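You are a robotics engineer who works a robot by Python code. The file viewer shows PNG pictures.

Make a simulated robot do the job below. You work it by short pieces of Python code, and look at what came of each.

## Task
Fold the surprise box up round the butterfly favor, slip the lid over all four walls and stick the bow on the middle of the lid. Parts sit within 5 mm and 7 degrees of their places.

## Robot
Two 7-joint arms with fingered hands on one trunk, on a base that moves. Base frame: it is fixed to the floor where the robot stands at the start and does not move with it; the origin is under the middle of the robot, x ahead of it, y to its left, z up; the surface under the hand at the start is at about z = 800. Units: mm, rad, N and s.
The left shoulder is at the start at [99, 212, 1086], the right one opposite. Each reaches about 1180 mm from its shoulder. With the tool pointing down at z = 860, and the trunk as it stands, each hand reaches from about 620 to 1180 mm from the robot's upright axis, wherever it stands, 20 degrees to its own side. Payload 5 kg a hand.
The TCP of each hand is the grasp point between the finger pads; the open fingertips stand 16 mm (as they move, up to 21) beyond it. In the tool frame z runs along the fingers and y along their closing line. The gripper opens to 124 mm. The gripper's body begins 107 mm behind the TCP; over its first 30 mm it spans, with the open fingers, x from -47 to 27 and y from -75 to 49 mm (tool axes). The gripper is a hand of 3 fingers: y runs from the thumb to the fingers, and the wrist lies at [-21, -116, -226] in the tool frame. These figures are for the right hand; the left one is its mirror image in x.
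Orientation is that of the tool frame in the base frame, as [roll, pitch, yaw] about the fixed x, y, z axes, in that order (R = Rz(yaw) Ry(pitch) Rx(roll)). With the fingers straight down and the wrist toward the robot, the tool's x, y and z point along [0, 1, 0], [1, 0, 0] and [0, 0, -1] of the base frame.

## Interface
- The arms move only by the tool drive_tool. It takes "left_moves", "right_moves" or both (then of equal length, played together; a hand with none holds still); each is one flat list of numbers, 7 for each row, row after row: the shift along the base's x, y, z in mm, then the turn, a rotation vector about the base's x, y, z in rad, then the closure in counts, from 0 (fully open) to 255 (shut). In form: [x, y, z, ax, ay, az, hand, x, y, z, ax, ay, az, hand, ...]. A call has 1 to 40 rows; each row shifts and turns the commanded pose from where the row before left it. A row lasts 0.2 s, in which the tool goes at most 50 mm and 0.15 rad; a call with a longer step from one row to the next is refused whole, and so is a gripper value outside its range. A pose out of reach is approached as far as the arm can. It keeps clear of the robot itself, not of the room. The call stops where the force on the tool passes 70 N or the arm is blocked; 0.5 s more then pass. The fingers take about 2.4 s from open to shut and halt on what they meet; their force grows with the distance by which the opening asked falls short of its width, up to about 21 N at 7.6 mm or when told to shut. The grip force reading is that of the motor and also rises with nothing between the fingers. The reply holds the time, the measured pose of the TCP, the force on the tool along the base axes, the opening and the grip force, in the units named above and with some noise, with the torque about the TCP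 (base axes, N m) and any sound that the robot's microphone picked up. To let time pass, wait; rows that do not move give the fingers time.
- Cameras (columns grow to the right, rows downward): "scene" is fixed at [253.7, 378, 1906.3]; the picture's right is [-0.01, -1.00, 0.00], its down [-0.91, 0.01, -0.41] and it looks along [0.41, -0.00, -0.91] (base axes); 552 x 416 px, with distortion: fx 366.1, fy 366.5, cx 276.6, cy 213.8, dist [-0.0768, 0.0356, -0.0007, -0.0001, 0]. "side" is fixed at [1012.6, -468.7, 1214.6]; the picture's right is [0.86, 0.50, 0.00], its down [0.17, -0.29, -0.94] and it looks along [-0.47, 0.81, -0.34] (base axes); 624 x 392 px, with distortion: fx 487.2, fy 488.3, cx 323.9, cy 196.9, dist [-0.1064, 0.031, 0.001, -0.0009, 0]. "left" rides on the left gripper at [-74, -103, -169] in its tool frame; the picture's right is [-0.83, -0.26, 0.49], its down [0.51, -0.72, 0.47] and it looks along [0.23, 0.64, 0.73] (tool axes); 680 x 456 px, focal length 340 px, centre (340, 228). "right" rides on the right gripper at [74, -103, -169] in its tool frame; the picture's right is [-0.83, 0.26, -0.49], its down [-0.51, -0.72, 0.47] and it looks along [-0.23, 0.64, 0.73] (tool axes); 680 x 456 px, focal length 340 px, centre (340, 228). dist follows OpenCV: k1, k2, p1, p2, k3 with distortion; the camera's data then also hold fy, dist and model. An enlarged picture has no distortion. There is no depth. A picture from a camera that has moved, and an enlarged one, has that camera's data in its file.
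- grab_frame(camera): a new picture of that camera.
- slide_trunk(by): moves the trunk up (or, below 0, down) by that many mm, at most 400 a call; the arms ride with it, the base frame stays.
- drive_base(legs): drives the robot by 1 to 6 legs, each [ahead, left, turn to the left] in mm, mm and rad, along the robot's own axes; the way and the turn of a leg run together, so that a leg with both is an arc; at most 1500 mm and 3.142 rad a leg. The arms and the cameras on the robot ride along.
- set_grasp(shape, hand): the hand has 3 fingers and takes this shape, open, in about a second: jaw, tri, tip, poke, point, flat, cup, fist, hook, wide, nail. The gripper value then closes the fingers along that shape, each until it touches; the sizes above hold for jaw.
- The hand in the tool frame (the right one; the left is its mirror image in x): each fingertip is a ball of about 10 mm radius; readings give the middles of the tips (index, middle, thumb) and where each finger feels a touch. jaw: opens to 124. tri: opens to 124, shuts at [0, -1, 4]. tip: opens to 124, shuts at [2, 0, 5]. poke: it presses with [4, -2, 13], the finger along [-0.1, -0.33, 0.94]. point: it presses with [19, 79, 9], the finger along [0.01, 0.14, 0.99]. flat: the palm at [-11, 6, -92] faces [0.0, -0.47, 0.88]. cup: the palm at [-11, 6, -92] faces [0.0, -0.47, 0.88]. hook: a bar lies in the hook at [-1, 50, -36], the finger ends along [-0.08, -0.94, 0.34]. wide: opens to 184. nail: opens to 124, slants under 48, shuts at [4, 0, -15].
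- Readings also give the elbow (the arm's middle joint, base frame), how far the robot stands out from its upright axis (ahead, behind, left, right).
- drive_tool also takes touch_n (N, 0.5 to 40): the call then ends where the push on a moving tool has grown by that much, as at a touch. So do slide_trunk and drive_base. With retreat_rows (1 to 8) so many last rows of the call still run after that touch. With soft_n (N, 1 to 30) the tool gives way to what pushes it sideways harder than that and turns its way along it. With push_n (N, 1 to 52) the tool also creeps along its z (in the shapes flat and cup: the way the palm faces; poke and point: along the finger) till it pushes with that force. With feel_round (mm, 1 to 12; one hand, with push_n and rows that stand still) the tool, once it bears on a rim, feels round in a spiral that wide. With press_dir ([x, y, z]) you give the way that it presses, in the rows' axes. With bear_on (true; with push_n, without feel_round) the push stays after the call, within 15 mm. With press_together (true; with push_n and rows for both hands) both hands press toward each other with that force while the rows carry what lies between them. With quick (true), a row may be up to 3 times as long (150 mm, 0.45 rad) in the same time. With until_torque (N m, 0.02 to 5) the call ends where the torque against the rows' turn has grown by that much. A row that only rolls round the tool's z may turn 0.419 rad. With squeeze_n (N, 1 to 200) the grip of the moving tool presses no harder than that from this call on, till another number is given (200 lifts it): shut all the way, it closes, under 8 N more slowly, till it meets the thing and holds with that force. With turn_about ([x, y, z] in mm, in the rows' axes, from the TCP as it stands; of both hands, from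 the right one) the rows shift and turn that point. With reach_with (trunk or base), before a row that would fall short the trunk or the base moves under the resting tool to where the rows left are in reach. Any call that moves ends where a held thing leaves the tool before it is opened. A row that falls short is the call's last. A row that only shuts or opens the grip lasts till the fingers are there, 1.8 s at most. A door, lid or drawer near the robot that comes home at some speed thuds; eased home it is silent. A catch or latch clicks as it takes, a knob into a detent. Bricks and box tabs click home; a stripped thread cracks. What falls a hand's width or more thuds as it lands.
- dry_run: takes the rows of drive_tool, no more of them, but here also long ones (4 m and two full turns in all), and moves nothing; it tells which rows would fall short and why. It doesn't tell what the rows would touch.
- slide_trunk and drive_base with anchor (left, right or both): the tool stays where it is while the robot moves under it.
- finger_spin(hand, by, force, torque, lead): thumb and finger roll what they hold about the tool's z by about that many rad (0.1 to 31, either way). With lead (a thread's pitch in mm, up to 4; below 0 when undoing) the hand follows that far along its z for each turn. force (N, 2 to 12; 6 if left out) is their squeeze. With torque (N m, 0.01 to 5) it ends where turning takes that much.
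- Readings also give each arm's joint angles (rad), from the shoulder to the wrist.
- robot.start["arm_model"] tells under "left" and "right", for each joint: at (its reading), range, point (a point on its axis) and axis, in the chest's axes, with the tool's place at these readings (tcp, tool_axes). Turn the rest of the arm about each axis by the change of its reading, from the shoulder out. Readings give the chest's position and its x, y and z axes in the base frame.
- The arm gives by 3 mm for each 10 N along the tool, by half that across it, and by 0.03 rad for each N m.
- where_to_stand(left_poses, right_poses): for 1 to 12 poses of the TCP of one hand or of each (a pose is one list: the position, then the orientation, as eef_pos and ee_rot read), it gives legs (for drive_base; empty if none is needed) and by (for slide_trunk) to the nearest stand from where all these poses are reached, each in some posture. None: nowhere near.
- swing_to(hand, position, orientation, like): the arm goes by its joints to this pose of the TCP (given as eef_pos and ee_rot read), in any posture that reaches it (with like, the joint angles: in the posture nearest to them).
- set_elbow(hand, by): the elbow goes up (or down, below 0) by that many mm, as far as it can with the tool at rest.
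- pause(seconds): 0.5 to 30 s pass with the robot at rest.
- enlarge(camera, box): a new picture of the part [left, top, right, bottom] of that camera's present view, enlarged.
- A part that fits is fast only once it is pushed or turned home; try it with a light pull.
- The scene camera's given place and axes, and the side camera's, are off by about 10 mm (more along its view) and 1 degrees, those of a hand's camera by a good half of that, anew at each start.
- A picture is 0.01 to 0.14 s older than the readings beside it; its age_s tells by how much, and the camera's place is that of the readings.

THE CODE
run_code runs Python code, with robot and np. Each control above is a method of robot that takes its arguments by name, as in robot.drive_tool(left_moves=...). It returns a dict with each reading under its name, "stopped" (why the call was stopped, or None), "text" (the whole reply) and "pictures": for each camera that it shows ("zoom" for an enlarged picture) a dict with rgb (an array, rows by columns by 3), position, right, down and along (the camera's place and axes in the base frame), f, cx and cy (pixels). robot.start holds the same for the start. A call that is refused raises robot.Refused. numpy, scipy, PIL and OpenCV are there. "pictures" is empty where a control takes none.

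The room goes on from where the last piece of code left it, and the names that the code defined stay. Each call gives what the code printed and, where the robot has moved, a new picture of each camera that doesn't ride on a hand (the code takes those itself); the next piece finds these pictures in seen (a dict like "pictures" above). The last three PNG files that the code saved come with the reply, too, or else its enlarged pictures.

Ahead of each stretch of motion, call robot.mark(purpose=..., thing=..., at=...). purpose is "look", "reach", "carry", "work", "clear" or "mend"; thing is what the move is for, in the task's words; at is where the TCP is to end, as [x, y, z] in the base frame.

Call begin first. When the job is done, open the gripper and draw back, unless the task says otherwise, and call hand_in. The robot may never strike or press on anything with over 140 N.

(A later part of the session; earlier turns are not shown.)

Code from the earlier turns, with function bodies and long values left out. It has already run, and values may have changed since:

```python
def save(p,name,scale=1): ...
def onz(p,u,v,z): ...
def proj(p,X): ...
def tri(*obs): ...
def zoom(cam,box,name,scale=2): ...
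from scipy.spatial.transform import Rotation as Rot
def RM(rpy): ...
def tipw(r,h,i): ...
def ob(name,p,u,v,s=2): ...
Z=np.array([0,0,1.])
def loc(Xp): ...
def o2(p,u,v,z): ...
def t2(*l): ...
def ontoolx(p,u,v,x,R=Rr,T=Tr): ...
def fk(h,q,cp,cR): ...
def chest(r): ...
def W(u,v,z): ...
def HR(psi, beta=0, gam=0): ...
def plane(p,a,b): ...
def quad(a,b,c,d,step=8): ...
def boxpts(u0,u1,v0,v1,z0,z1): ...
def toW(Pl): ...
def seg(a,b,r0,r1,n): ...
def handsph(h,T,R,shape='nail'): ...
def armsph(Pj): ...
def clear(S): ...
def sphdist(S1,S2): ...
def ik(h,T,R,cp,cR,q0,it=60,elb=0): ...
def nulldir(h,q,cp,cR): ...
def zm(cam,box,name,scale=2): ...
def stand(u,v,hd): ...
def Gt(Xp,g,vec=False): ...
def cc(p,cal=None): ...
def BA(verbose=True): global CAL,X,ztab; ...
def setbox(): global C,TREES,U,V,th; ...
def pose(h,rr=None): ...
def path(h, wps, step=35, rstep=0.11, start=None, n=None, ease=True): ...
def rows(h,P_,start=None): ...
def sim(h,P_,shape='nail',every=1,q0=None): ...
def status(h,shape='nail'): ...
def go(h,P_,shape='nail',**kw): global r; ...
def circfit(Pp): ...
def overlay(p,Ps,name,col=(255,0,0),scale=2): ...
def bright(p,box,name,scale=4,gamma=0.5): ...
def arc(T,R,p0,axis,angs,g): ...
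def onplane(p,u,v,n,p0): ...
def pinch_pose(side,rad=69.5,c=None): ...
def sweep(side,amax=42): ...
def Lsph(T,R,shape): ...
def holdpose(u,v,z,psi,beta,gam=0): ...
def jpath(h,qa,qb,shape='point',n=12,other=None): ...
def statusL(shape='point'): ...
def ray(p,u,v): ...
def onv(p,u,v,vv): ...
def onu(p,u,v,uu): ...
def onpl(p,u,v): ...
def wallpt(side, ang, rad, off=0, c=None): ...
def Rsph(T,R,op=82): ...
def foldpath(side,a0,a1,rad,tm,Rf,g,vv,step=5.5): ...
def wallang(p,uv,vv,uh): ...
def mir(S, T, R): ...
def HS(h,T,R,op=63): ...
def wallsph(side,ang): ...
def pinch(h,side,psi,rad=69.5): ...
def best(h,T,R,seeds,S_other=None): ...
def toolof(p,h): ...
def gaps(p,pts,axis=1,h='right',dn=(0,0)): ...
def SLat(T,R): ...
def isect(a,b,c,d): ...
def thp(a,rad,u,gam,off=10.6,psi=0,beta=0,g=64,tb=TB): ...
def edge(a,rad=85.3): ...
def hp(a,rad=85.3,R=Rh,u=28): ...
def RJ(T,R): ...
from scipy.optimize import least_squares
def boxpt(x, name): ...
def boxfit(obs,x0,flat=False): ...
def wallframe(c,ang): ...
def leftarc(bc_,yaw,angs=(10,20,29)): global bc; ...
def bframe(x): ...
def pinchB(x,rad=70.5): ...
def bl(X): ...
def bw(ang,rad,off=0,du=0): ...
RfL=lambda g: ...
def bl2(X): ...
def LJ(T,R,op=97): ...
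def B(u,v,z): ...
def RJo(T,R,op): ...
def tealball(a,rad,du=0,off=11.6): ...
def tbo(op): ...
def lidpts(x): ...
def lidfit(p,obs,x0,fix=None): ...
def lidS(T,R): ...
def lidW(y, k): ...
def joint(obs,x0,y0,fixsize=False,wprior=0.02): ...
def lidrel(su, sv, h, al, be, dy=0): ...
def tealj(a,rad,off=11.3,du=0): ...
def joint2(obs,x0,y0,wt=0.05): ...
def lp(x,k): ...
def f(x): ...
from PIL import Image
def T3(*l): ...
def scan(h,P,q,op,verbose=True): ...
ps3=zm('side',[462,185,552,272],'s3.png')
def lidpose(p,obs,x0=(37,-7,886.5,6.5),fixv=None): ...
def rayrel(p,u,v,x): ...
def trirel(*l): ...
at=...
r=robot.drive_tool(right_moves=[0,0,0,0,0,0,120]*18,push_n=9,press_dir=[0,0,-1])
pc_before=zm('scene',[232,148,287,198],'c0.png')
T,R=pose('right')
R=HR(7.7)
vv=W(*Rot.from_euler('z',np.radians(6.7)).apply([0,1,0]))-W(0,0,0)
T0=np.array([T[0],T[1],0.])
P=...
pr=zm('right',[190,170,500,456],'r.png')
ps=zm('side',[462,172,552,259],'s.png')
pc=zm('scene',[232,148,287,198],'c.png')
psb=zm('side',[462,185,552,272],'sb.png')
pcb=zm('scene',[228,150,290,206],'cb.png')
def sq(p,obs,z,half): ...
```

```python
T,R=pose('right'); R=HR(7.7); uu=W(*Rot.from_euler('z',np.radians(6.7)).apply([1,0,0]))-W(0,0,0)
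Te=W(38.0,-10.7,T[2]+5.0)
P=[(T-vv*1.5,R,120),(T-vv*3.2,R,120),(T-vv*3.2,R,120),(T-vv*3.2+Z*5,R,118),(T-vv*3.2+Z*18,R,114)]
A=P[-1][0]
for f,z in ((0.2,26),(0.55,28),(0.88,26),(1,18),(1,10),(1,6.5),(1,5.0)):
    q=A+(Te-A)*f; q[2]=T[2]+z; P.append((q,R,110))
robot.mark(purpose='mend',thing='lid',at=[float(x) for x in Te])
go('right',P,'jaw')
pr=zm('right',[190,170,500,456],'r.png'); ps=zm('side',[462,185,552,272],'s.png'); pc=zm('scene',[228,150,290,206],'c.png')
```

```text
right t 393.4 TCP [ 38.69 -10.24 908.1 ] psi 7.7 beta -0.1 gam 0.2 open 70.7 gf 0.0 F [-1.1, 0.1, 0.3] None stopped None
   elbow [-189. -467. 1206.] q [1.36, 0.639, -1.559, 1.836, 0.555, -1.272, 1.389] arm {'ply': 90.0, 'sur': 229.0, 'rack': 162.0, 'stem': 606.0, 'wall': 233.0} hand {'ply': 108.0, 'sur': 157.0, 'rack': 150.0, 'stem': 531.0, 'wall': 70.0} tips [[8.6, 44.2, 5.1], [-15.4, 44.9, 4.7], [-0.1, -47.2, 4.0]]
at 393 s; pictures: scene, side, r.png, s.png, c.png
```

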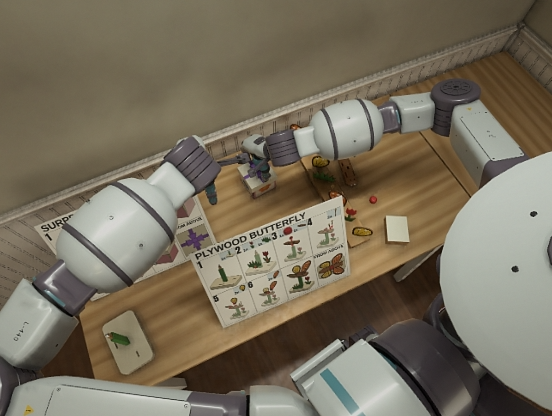

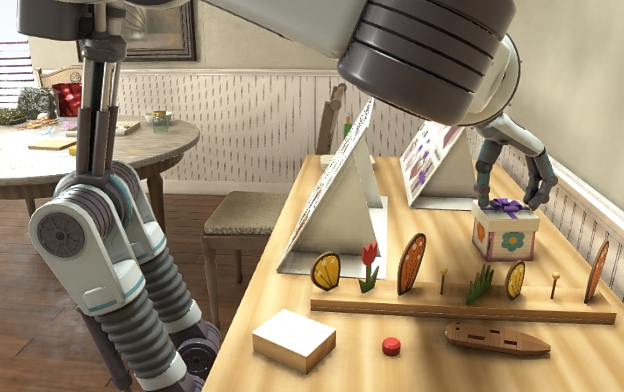

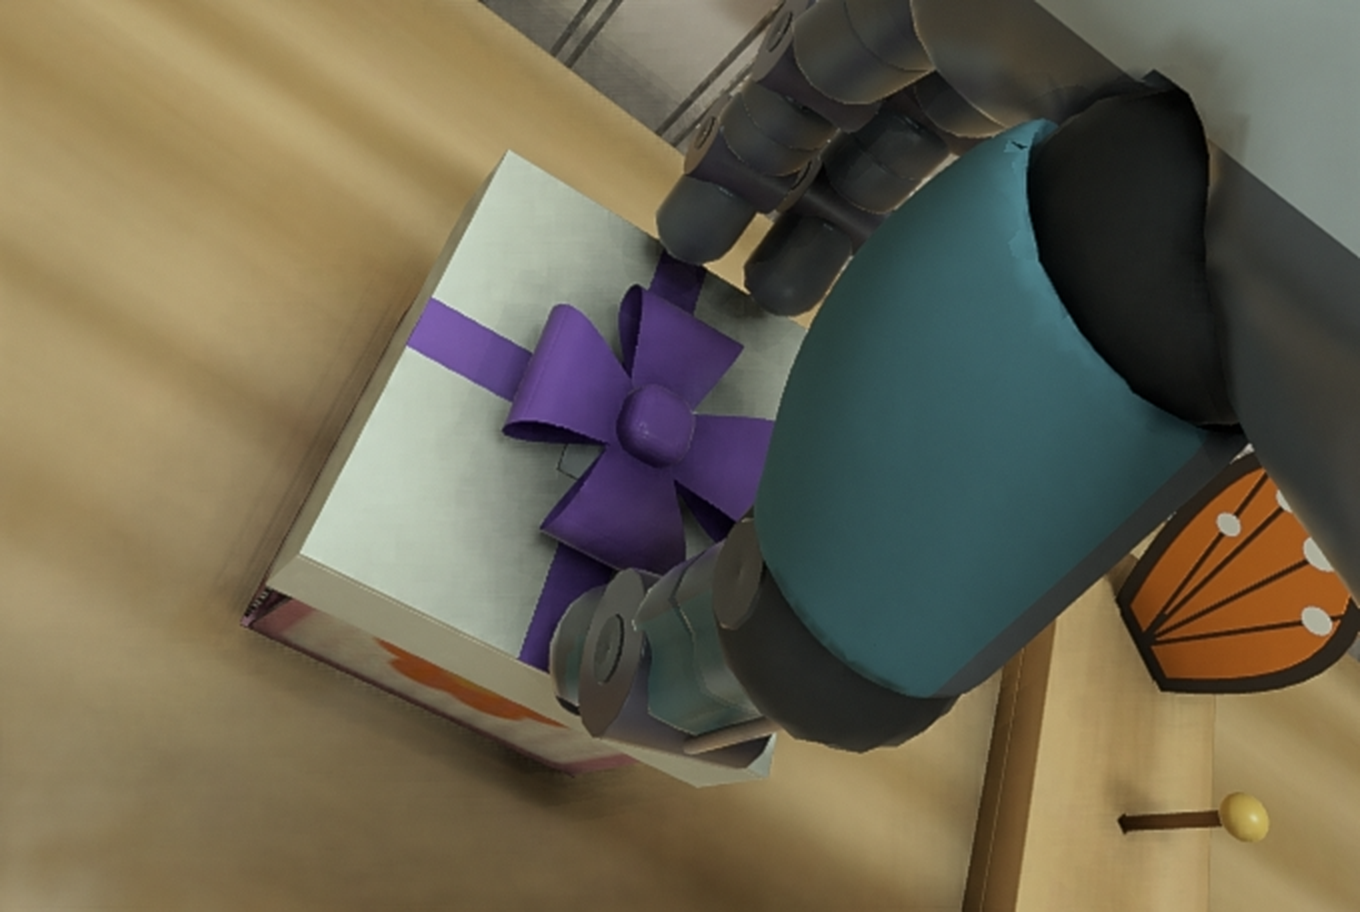

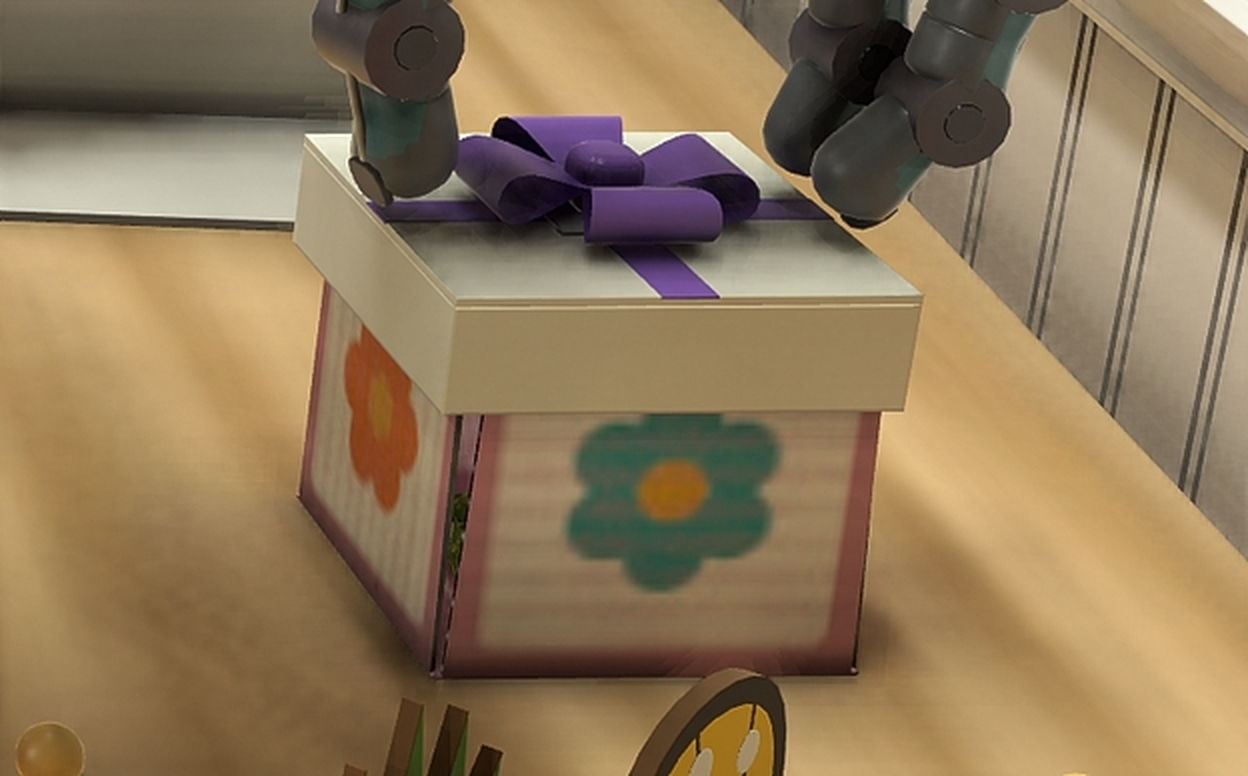

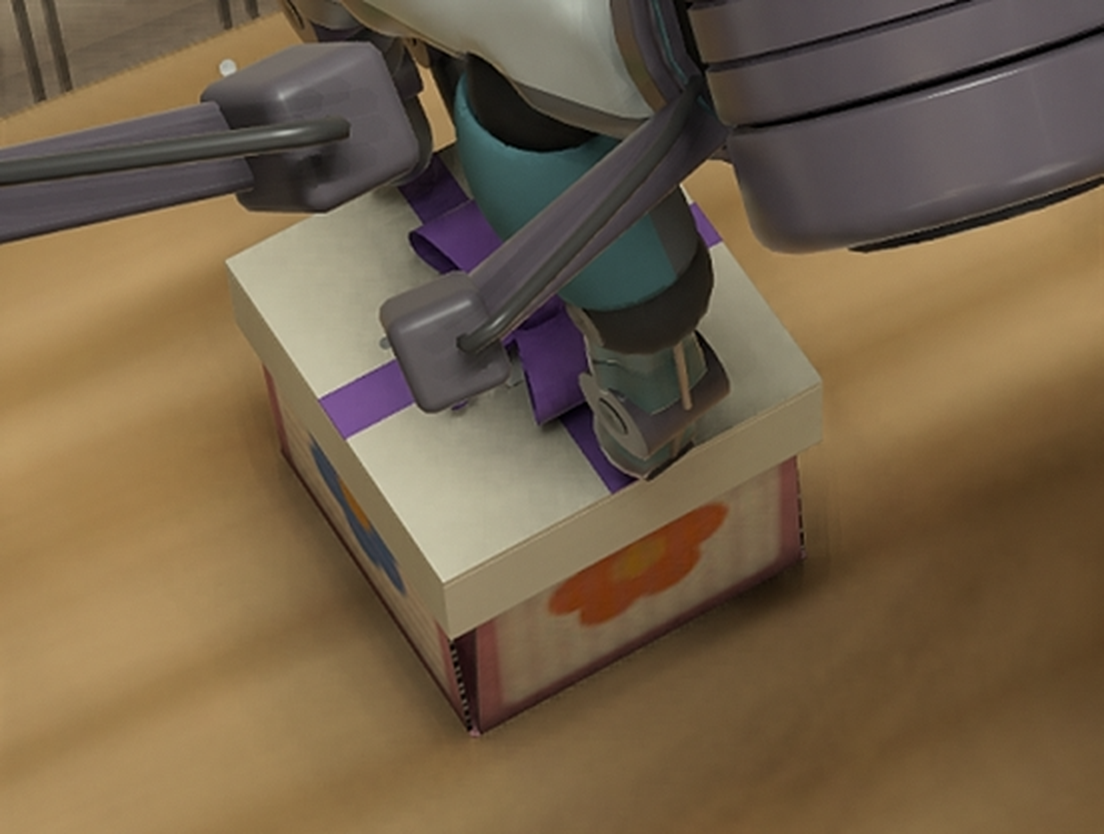

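```python
xr=lidpose(pr,{(-1,1,1):(300,554),(1,1,1):(509,150),(-1,-1,1):(768,777),(-1,1,0):(266,583),(-1,-1,0):(699,787),(0,1,1):(420,322)})
xs=lidpose(ps,{(-1,1,1):(305,134),(-1,-1,1):(455,300),(1,-1,1):(923,294),(-1,-1,0):(445,413),(1,-1,0):(904,409),(-1,1,0):(293,240),(1,1,1):(728,132)},fixv=-6.5)
print('knot',trirel((pr,655,425,xr),(ps,604,163,xs)))
T_,R_=toolof(pr,'right'); X=loc(T_+R_@np.array([0+1.9,-47.2-2.5,4.0])); print('thumb',Rot.from_euler('z',-np.radians(xr[3])).apply(X-xr[:3]), trirel((pr,604,648,xr),(ps,408,148,xs)))
print('lid',sq(pc,{(1,1):(226,262),(-1,1):(444,582),(-1,-1):(823,381)},887.5,48)[0],'base',sq(pc,{(-1,1):(476,734),(-1,-1):(806,558),(1,1):(286,458)},800.5,45)[0])
ps_b,pc_b,pr_b=ps,pc,pr
```

```text
right [ 35.08  -6.42 887.39   6.45] 0.92
side [ 35.58  -6.49 887.52   6.63] 1.53
knot (array([-0.96, -0.85, 11.08]), [np.float64(0.12), np.float64(0.12)])
thumb [-46.91  -3.61  15.96] (array([-44.92,  -2.71,  15.44]), [np.float64(0.5), np.float64(0.5)])
lid [34.81 -6.42  6.5  48.17] base [37.39 -8.24  6.85 44.5 ]
at 393 s; pictures: none, as the robot has not moved
```

```python
T,R=pose('right')
P=[(T+uu*3+vv*2-Z*1.0,R,110),(T+uu*6+vv*3-Z*1.5,R,110),(T+uu*8+vv*2.6-Z*1.5,R,110),(T+uu*9.5+vv*1.5-Z*1.5,R,110),(T+uu*11+vv*0.4-Z*1.5,R,110)]
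robot.mark(purpose='mend',thing='lid',at=[float(x) for x in P[-1][0]])
go('right',P,'jaw')
pr=zm('right',[190,170,500,456],'r.png'); ps=zm('side',[462,185,552,272],'s.png'); pc=zm('scene',[228,150,290,206],'c.png')
```

```text
right t 394.7 TCP [ 48.57  -8.76 906.6 ] psi 7.7 beta -0.1 gam 0.2 open 71.2 gf 0.0 F [-0.6, -0.4, -0.8] None stopped None
   elbow [-188. -467. 1207.] q [1.36, 0.63, -1.553, 1.808, 0.56, -1.258, 1.374] arm {'ply': 96.0, 'sur': 224.0, 'rack': 163.0, 'stem': 608.0, 'wall': 223.0} hand {'ply': 117.0, 'sur': 151.0, 'rack': 151.0, 'stem': 532.0, 'wall': 60.0} tips [[8.6, 44.2, 5.1], [-15.4, 44.9, 4.7], [-0.1, -47.2, 4.0]]
at 395 s; pictures: scene, side, r.png, s.png, c.png
```

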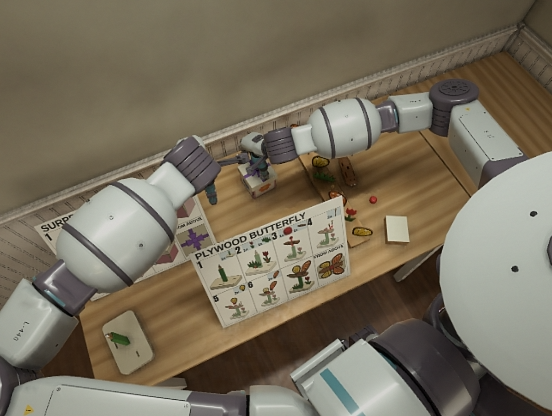

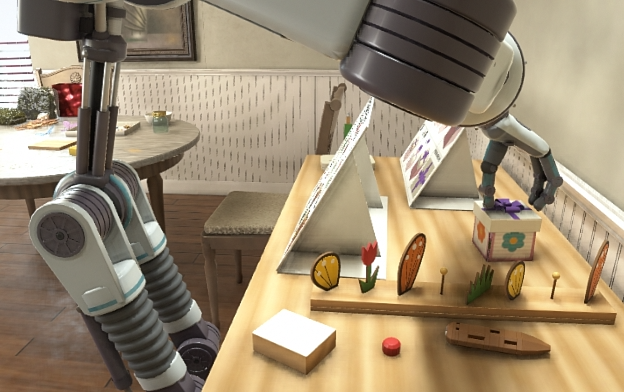

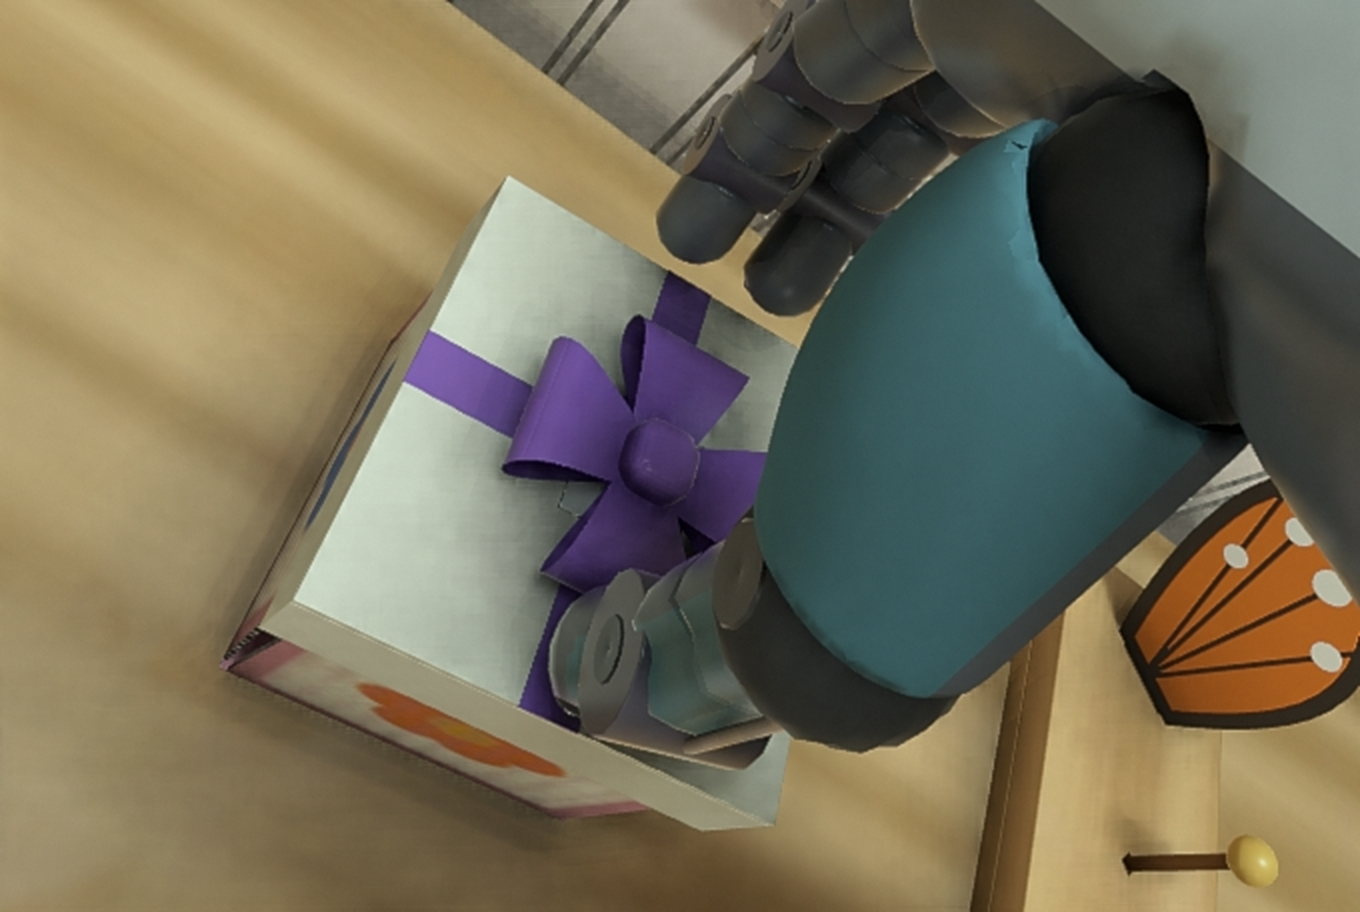

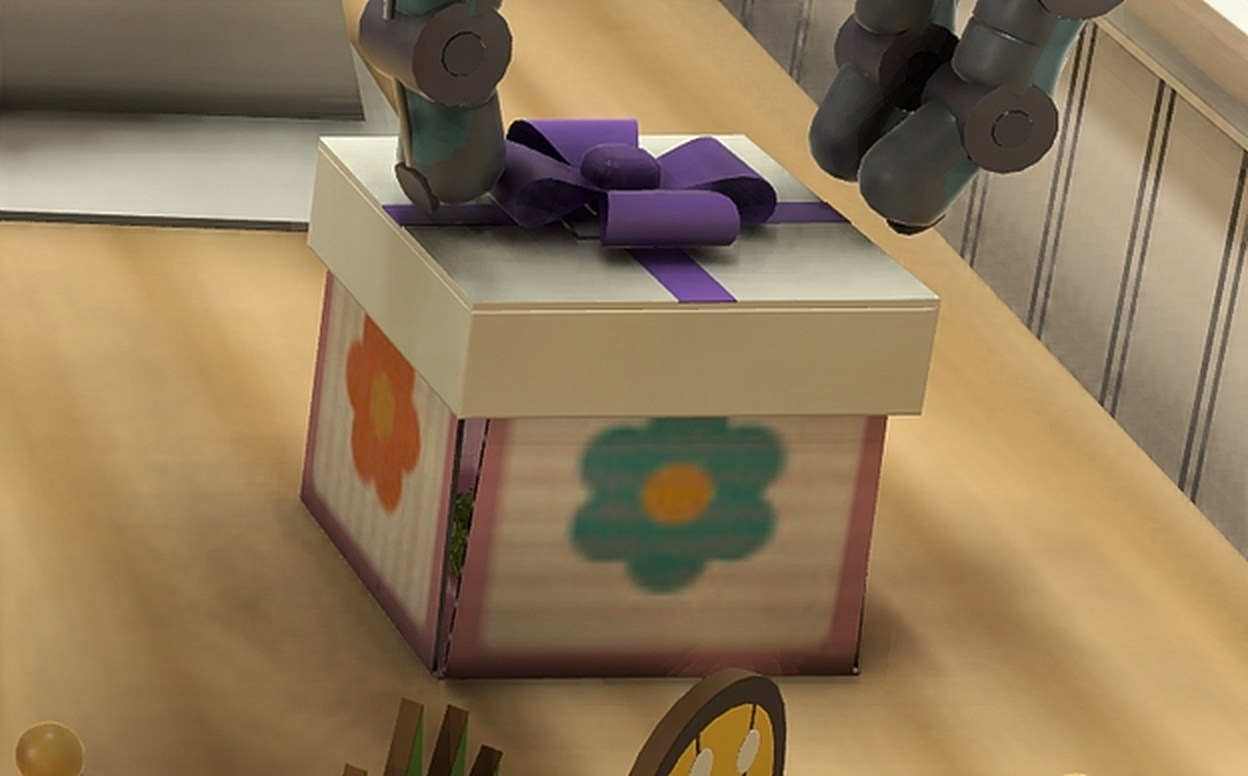

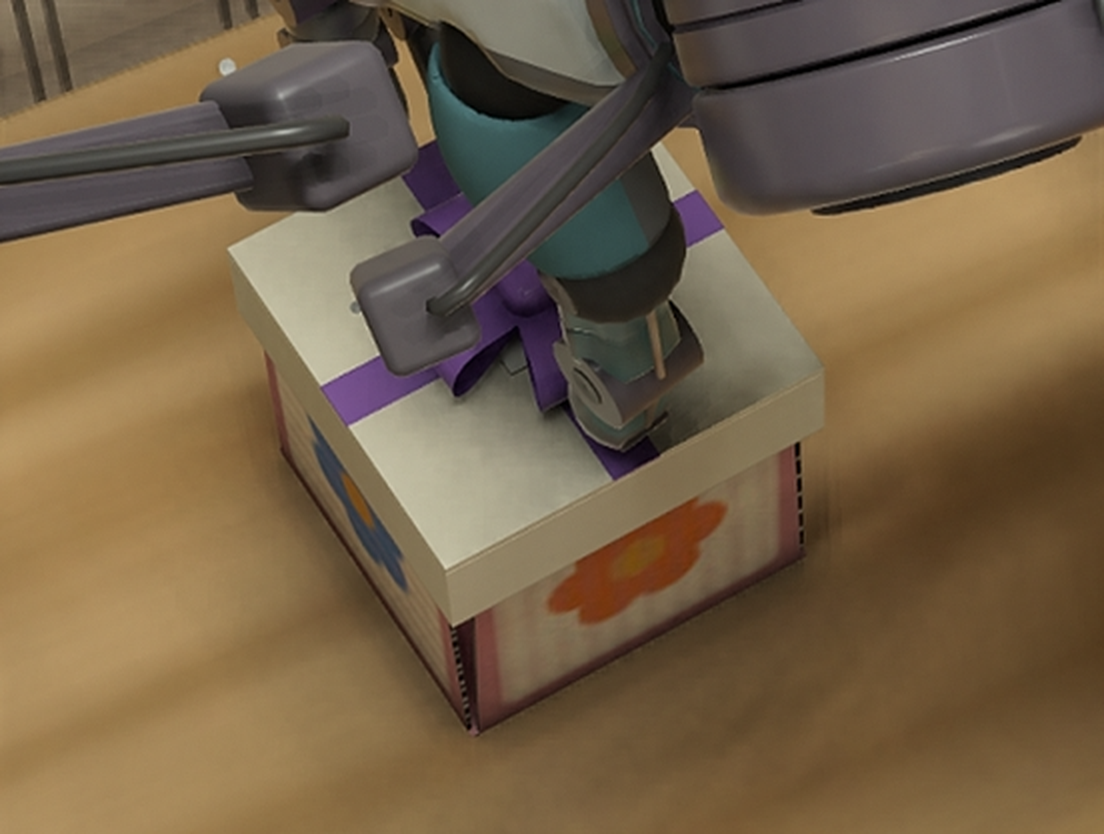

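```python
T,R=pose('right')
P=[(T-uu*1.5+Z*1,R,104),(T-uu*3+Z*8,R,90),(T-uu*4+Z*28,R,72)]
P+=path('right',[(W(30,-60,985),HR(9),30),(W(-20,-170,1035),HR(16),0)],step=42,start=(P[-1][0],R),ease=False)
g=[72,52,32,12,0,0,0,0,0,0]; P=P[:3]+[(a,b,g[i+1]) for i,(a,b,c) in enumerate(P[3:])]
cp,cR=chest(r); o=scan('right',P,r['right_joint angles'],124)
dr=robot.dry_run(right_moves=rows('right',P))['text']; print(dr)
if 'every row' in dr:
    robot.mark(purpose='clear',thing='bow',at=[float(x) for x in P[-1][0]])
    go('right',P,'jaw')
    ps=zm('side',[462,185,552,272],'s.png'); pc=zm('scene',[228,150,290,206],'c.png')
    pl=zm('left',[470,190,630,310],'l.png')
```

```text
[ 47.  -9. 908.] True [ 1.36  0.63 -1.55  1.81  0.56 -1.26  1.38] arm [95.0, 225.0, 164.0, 607.0, 225.0] hand [116.0, 152.0, 148.0, 532.0, 74.0]
[ 46.  -9. 915.] True [ 1.37  0.63 -1.55  1.82  0.57 -1.27  1.37] arm [97.0, 227.0, 169.0, 608.0, 227.0] hand [117.0, 154.0, 149.0, 533.0, 75.0]
[ 45.  -9. 935.] True [ 1.39  0.64 -1.54  1.85  0.59 -1.3   1.37] arm [107.0, 233.0, 186.0, 613.0, 227.0] hand [126.0, 160.0, 155.0, 537.0, 77.0]
[ 43. -15. 947.] True [ 1.4   0.66 -1.53  1.87  0.61 -1.3   1.36] arm [113.0, 243.0, 196.0, 622.0, 228.0] hand [132.0, 169.0, 150.0, 545.0, 78.0]
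[ 40. -27. 959.] True [ 1.41  0.69 -1.52  1.9   0.63 -1.31  1.34] arm [121.0, 261.0, 207.0, 637.0, 232.0] hand [137.0, 186.0, 141.0, 559.0, 81.0]
[ 35. -44. 973.] True [ 1.43  0.73 -1.52  1.94  0.65 -1.31  1.33] arm [130.0, 283.0, 219.0, 656.0, 236.0] hand [142.0, 207.0, 128.0, 577.0, 86.0]
[ 29. -63. 987.] True [ 1.44  0.78 -1.51  1.98  0.67 -1.3   1.31] arm [141.0, 308.0, 231.0, 678.0, 242.0] hand [144.0, 232.0, 117.0, 598.0, 92.0]
[  18.  -90. 1002.] True [ 1.45  0.85 -1.5   2.04  0.7  -1.27  1.26] arm [154.0, 344.0, 245.0, 710.0, 251.0] hand [143.0, 263.0, 104.0, 628.0, 103.0]
[   1. -127. 1018.] True [ 1.46  0.96 -1.49  2.12  0.74 -1.24  1.2 ] arm [169.0, 391.0, 262.0, 750.0, 267.0] hand [142.0, 293.0, 96.0, 667.0, 120.0]
[ -20. -170. 1035.] True [ 1.48  1.07 -1.49  2.19  0.79 -1.19  1.13] arm [187.0, 444.0, 286.0, 796.0, 285.0] hand [138.0, 332.0, 104.0, 712.0, 141.0]
every row is in reach
right fingertips at the last pose, as now bent (base frame): [[937.0, 303.0, 1030.0], [952.0, 284.0, 1030.0], [872.0, 237.0, 1031.0]]
Traceback (most recent call last):
  File "code236", line 9, in <module>
    go('right',P,'jaw')
    ~~^^^^^^^^^^^^^^^^^
  File "code23", line 40, in go
    r=robot.drive_tool(**{h+'_moves':rows(h,P_)},**kw); GR[h]=P_[-1][2]; status(h,shape); return r
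Refused: row 10 steps farther than a row can; nothing moved
at 395 s; pictures: scene, side
```

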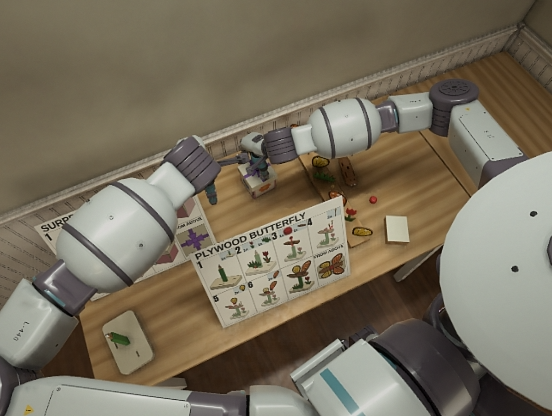

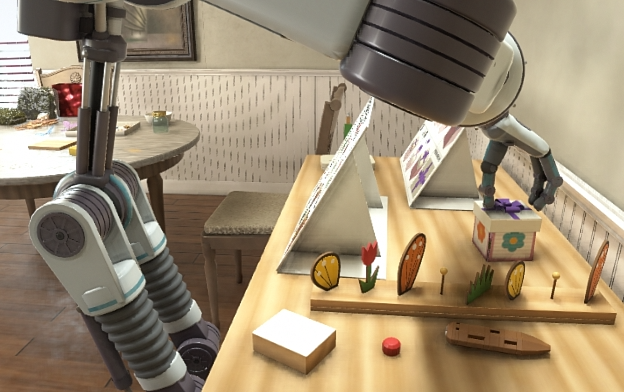

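```python
T,R=pose('right')
P=[(T-uu*1.5+Z*1,R,104),(T-uu*3+Z*8,R,90),(T-uu*4+Z*28,R,72),(W(41,-22,962),HR(8),52),(W(32,-50,988),HR(9),32),(W(20,-85,1008),HR(11),12),(W(5,-121,1022),HR(13),0),(W(-10,-152,1031),HR(15),0),(W(-20,-170,1035),HR(16),0)]
print(max(np.linalg.norm(a[0]-b[0]) for a,b in zip(P,P[1:])))
robot.mark(purpose='clear',thing='bow',at=[float(x) for x in P[-1][0]])
go('right',P,'jaw')
ps=zm('side',[462,185,552,272],'s.png'); pc=zm('scene',[228,150,290,206],'c.png')
pl=zm('left',[470,190,630,310],'l.png')
```

```text
42.05948168962615
right t 397.6 TCP [ -18.24 -169.29 1035.  ] psi 16.2 beta 0.0 gam -0.4 open 119.3 gf 0.0 F [-0.7, 0.9, -0.1] None stopped None
   elbow [-284. -631. 1288.] q [1.478, 1.072, -1.484, 2.183, 0.794, -1.183, 1.126] arm {'ply': 189.0, 'sur': 443.0, 'rack': 285.0, 'stem': 797.0, 'wall': 281.0} hand {'ply': 140.0, 'sur': 331.0, 'rack': 115.0, 'stem': 714.0, 'wall': 128.0} tips [[9.1, 70.3, 3.9], [-15.8, 72.1, 5.1], [0.1, -72.3, 2.5]]
at 398 s; pictures: scene, side, s.png, c.png, l.png
```

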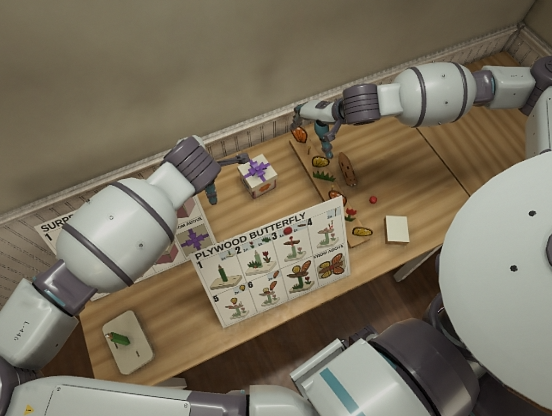

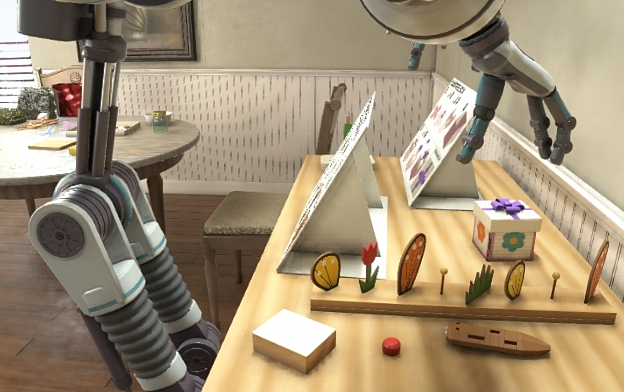

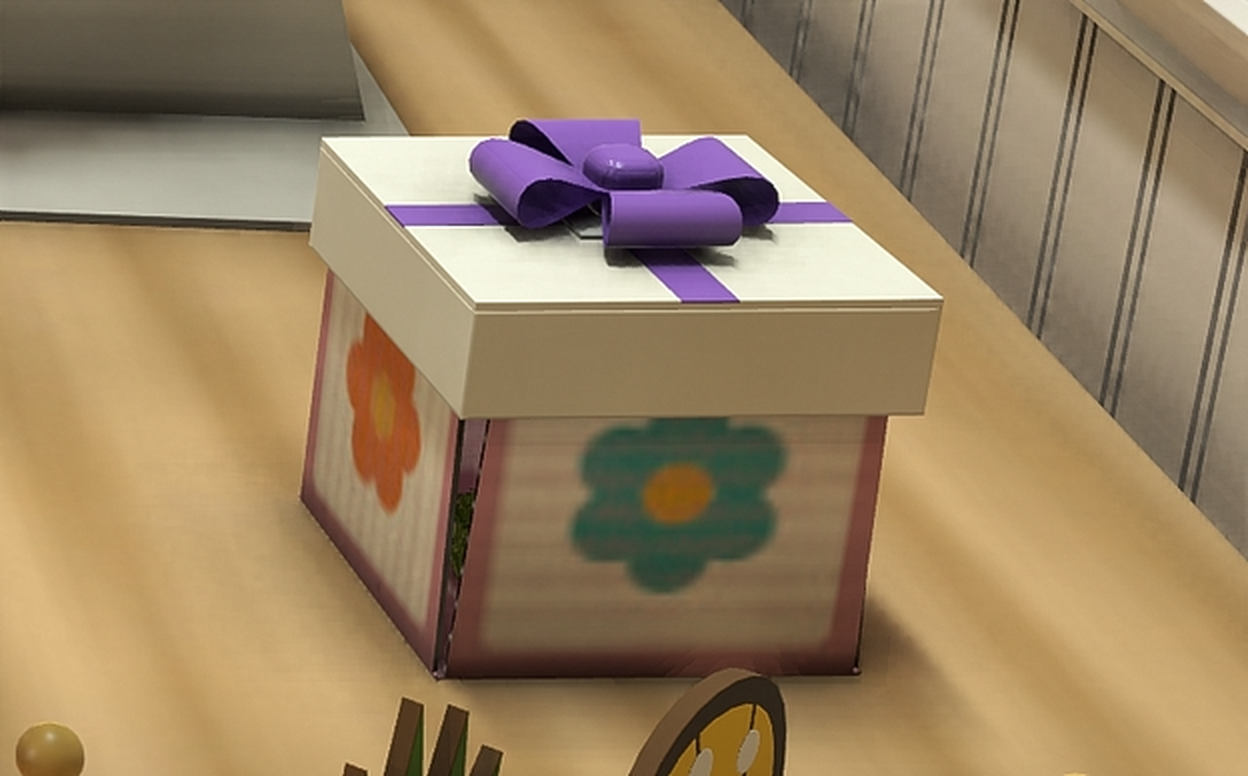

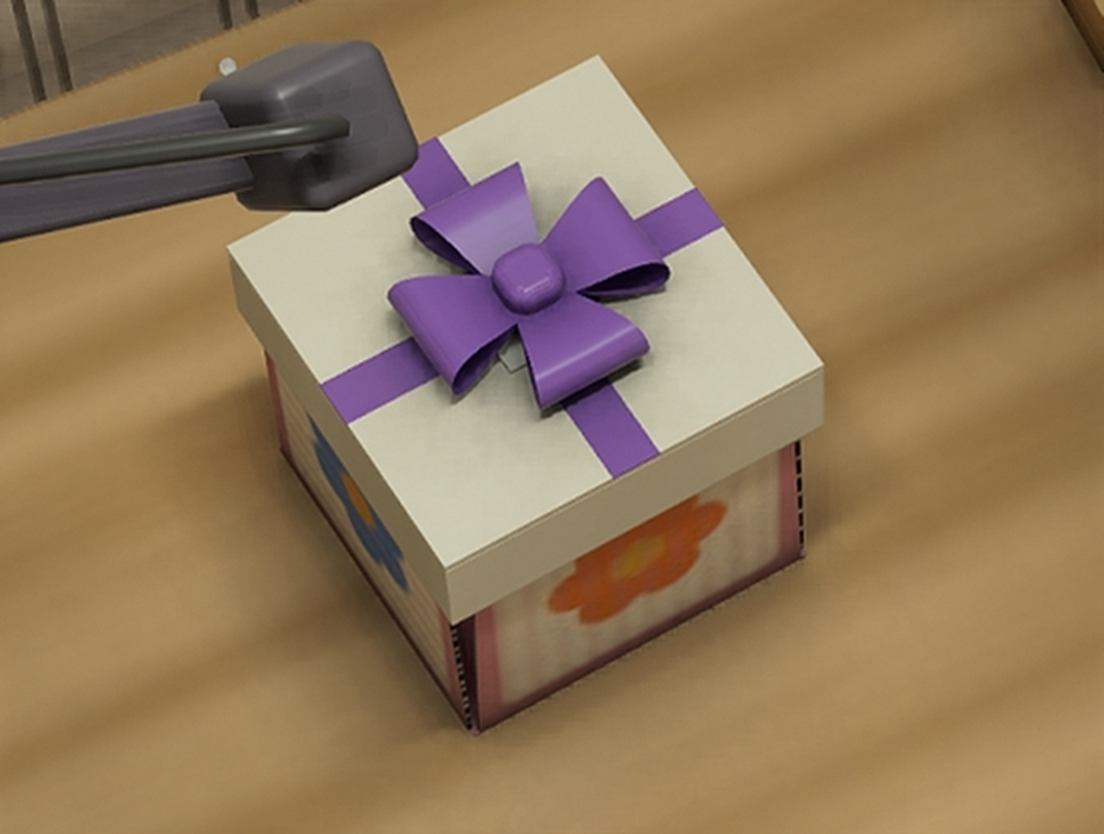

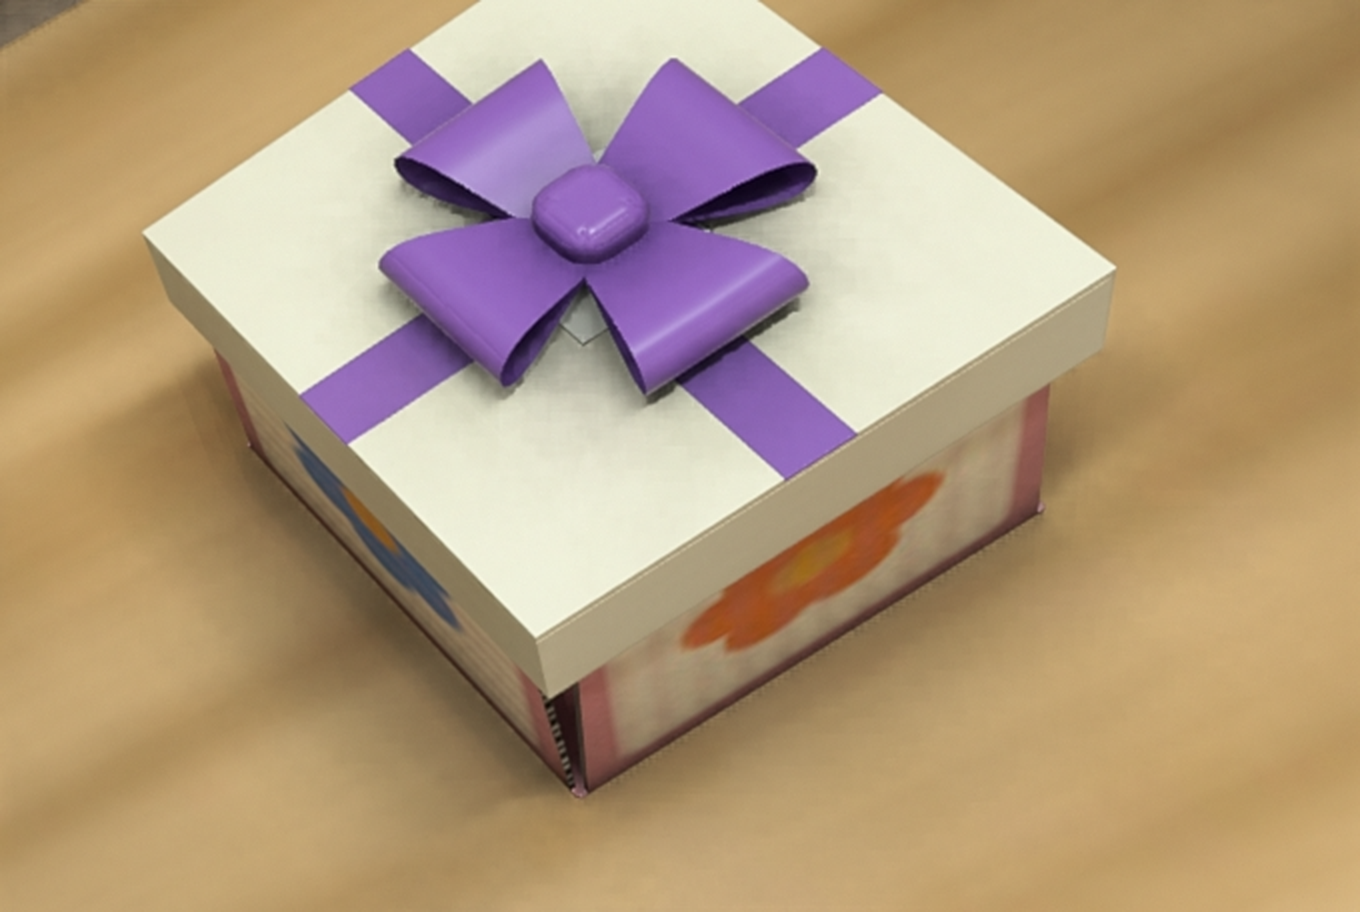

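```python
print('scene lid',sq(pc,{(1,1):(227,247),(-1,1):(445,567),(-1,-1):(824,364),(1,-1):(598,54)},887.5,48)[0],'base',sq(pc,{(-1,1):(476,733),(-1,-1):(806,557),(1,1):(286,457)},800.5,45)[0])
print('side lid',sq(ps,{(-1,1):(323,137),(-1,-1):(475,305),(1,-1):(944,298),(1,1):(747,136)},887.5,48)[0],'base',sq(ps,{(-1,1):(301,499),(-1,-1):(440,678),(1,-1):(859,673)},800.5,45)[0])
xc=lidpose(pc,{(1,1,1):(227,247),(-1,1,1):(445,567),(-1,-1,1):(824,364),(1,-1,1):(598,54)},fixv=-9)
xs=lidpose(ps,{(-1,1,1):(323,137),(-1,-1,1):(475,305),(1,-1,1):(944,298),(1,1,1):(747,136)},fixv=-9)
xl=lidpose(pl,{(1,1,1):(142,233),(-1,1,1):(536,639),(-1,-1,1):(1116,267),(1,0,1):(380,69),(0,-1,1):(852,70)})
print('knot',trirel((pc,529,278,xc),(ps,623,167,xs),(pl,590,214,xl)))
a=at(pl,583,344,xl,0.8); b=at(pl,712,229,xl,0.8); print('pad',a,b,np.degrees(np.arctan2(*(a-b)[[0,1]])))
p1=zm('left',[90,270,470,456],'sheet.png')
p2=robot.grab_frame(camera='right')['pictures']['right']; Image.fromarray(p2['rgb']).resize((1360,912),Image.LANCZOS).save('r.png')
a0=robot.start['pictures']['side']['rgb']; a1=seen['side']['rgb']; b0=robot.start['pictures']['scene']['rgb']; b1=seen['scene']['rgb']
im=Image.new('RGB',(1248,808)); im.paste(Image.fromarray(a0),(0,0)); im.paste(Image.fromarray(a1),(624,0)); im.paste(Image.fromarray(b0),(0,392)); im.paste(Image.fromarray(b1),(624,392)); im.save('cmp.png')
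```

```text
scene lid [38.52 -8.26  6.65 48.31] base [37.63 -8.36  6.85 44.5 ]
side lid [38.81 -9.03  6.45 48.35] base [39.18 -9.19  6.97 44.92]
scene [ 40.4   -8.97 884.35   6.65] 0.6
side [ 38.82  -9.   887.49   6.45] 1.27
left [ 37.62  -7.68 888.38   6.91] 0.43
knot (array([-1.1 , -1.26, 11.42]), [np.float64(0.08), np.float64(0.11), np.float64(0.11)])
pad [-13.78  11.45   0.8 ] [ -9.63 -15.16   0.8 ] -8.864959039429648
at 398 s; pictures: sheet.png, r.png, cmp.png
```

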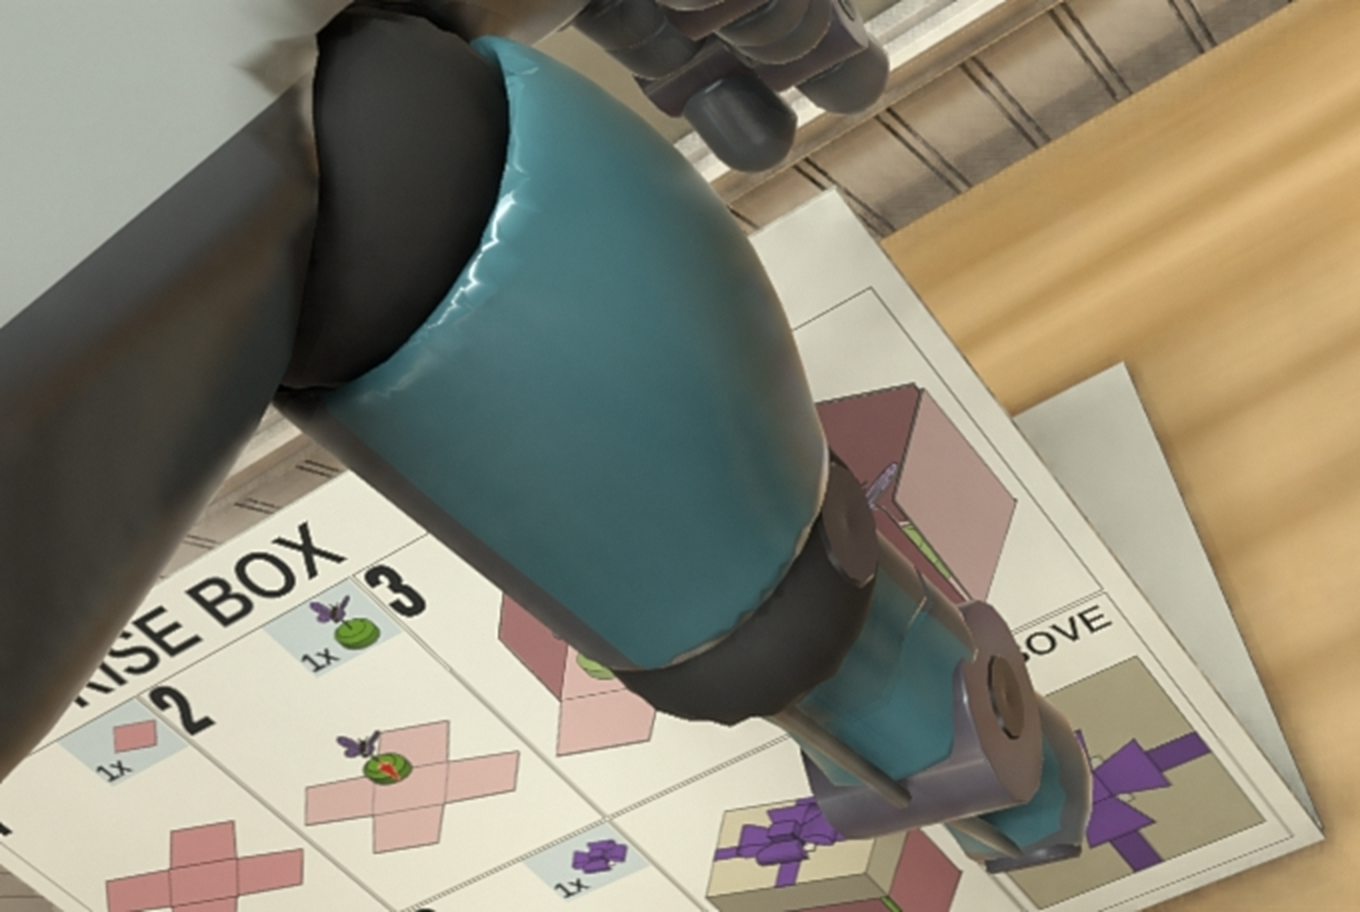

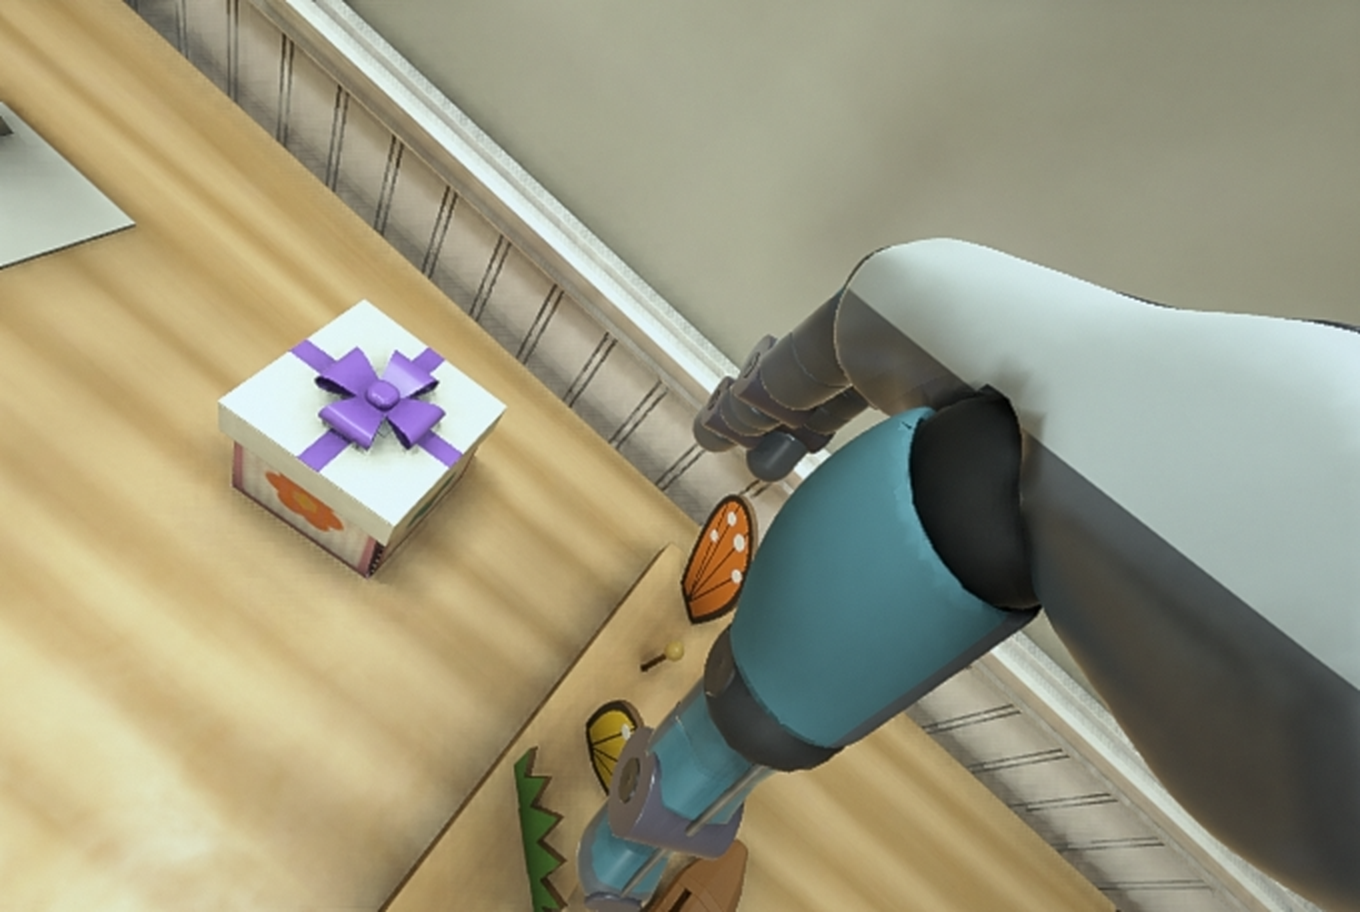

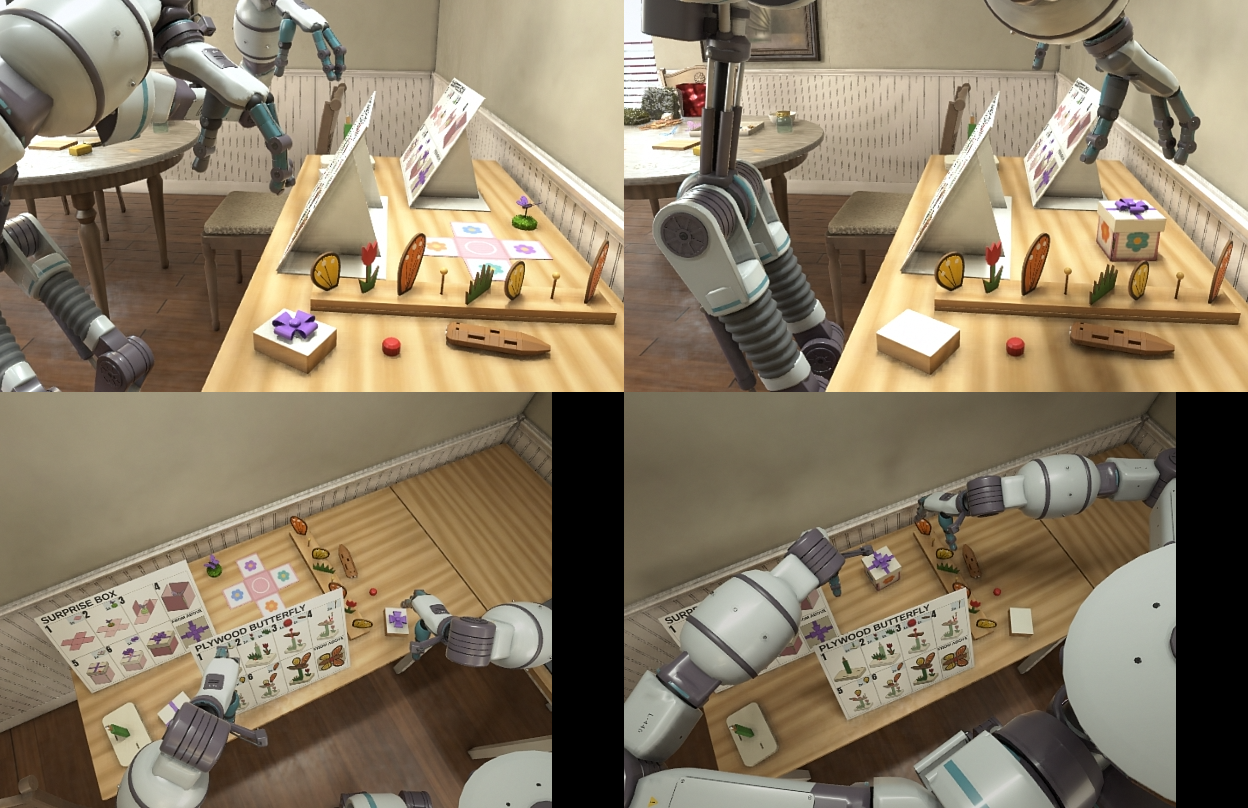

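```python
for nm,p,x,(A,B) in [('left +u loop',pl,xl,((400,153),(541,59))),('left -v loop',pl,xl,((674,58),(815,165))),('scene +u loop',pc,xc,((413,217),(520,162))),('side -v loop',ps,xs,((607,247),(732,246))),('side +v loop',ps,xs,((522,120),(639,120)))]:
    a=at(p,*A,x,11); b=at(p,*B,x,11); ang=np.degrees(np.arctan2(*(b-a)[[1,0]])); print(nm,a.round(1),b.round(1),'turn %.1f'%((ang+45)%90-45))
```

```text
left +u loop [26.7 11.4 11. ] [ 26.5 -15.   11. ] turn -0.6
left -v loop [ 13.3 -28.5  11. ] [-14.7 -28.9  11. ] turn 0.9
scene +u loop [26.4 12.2 11. ] [ 26.3 -15.3  11. ] turn -0.2
side -v loop [-21.8 -46.   11. ] [  4.  -45.9  11. ] turn 0.2
side +v loop [-11.3  29.6  11. ] [14.6 29.2 11. ] turn -1.0
at 398 s; pictures: none, as the robot has not moved
```

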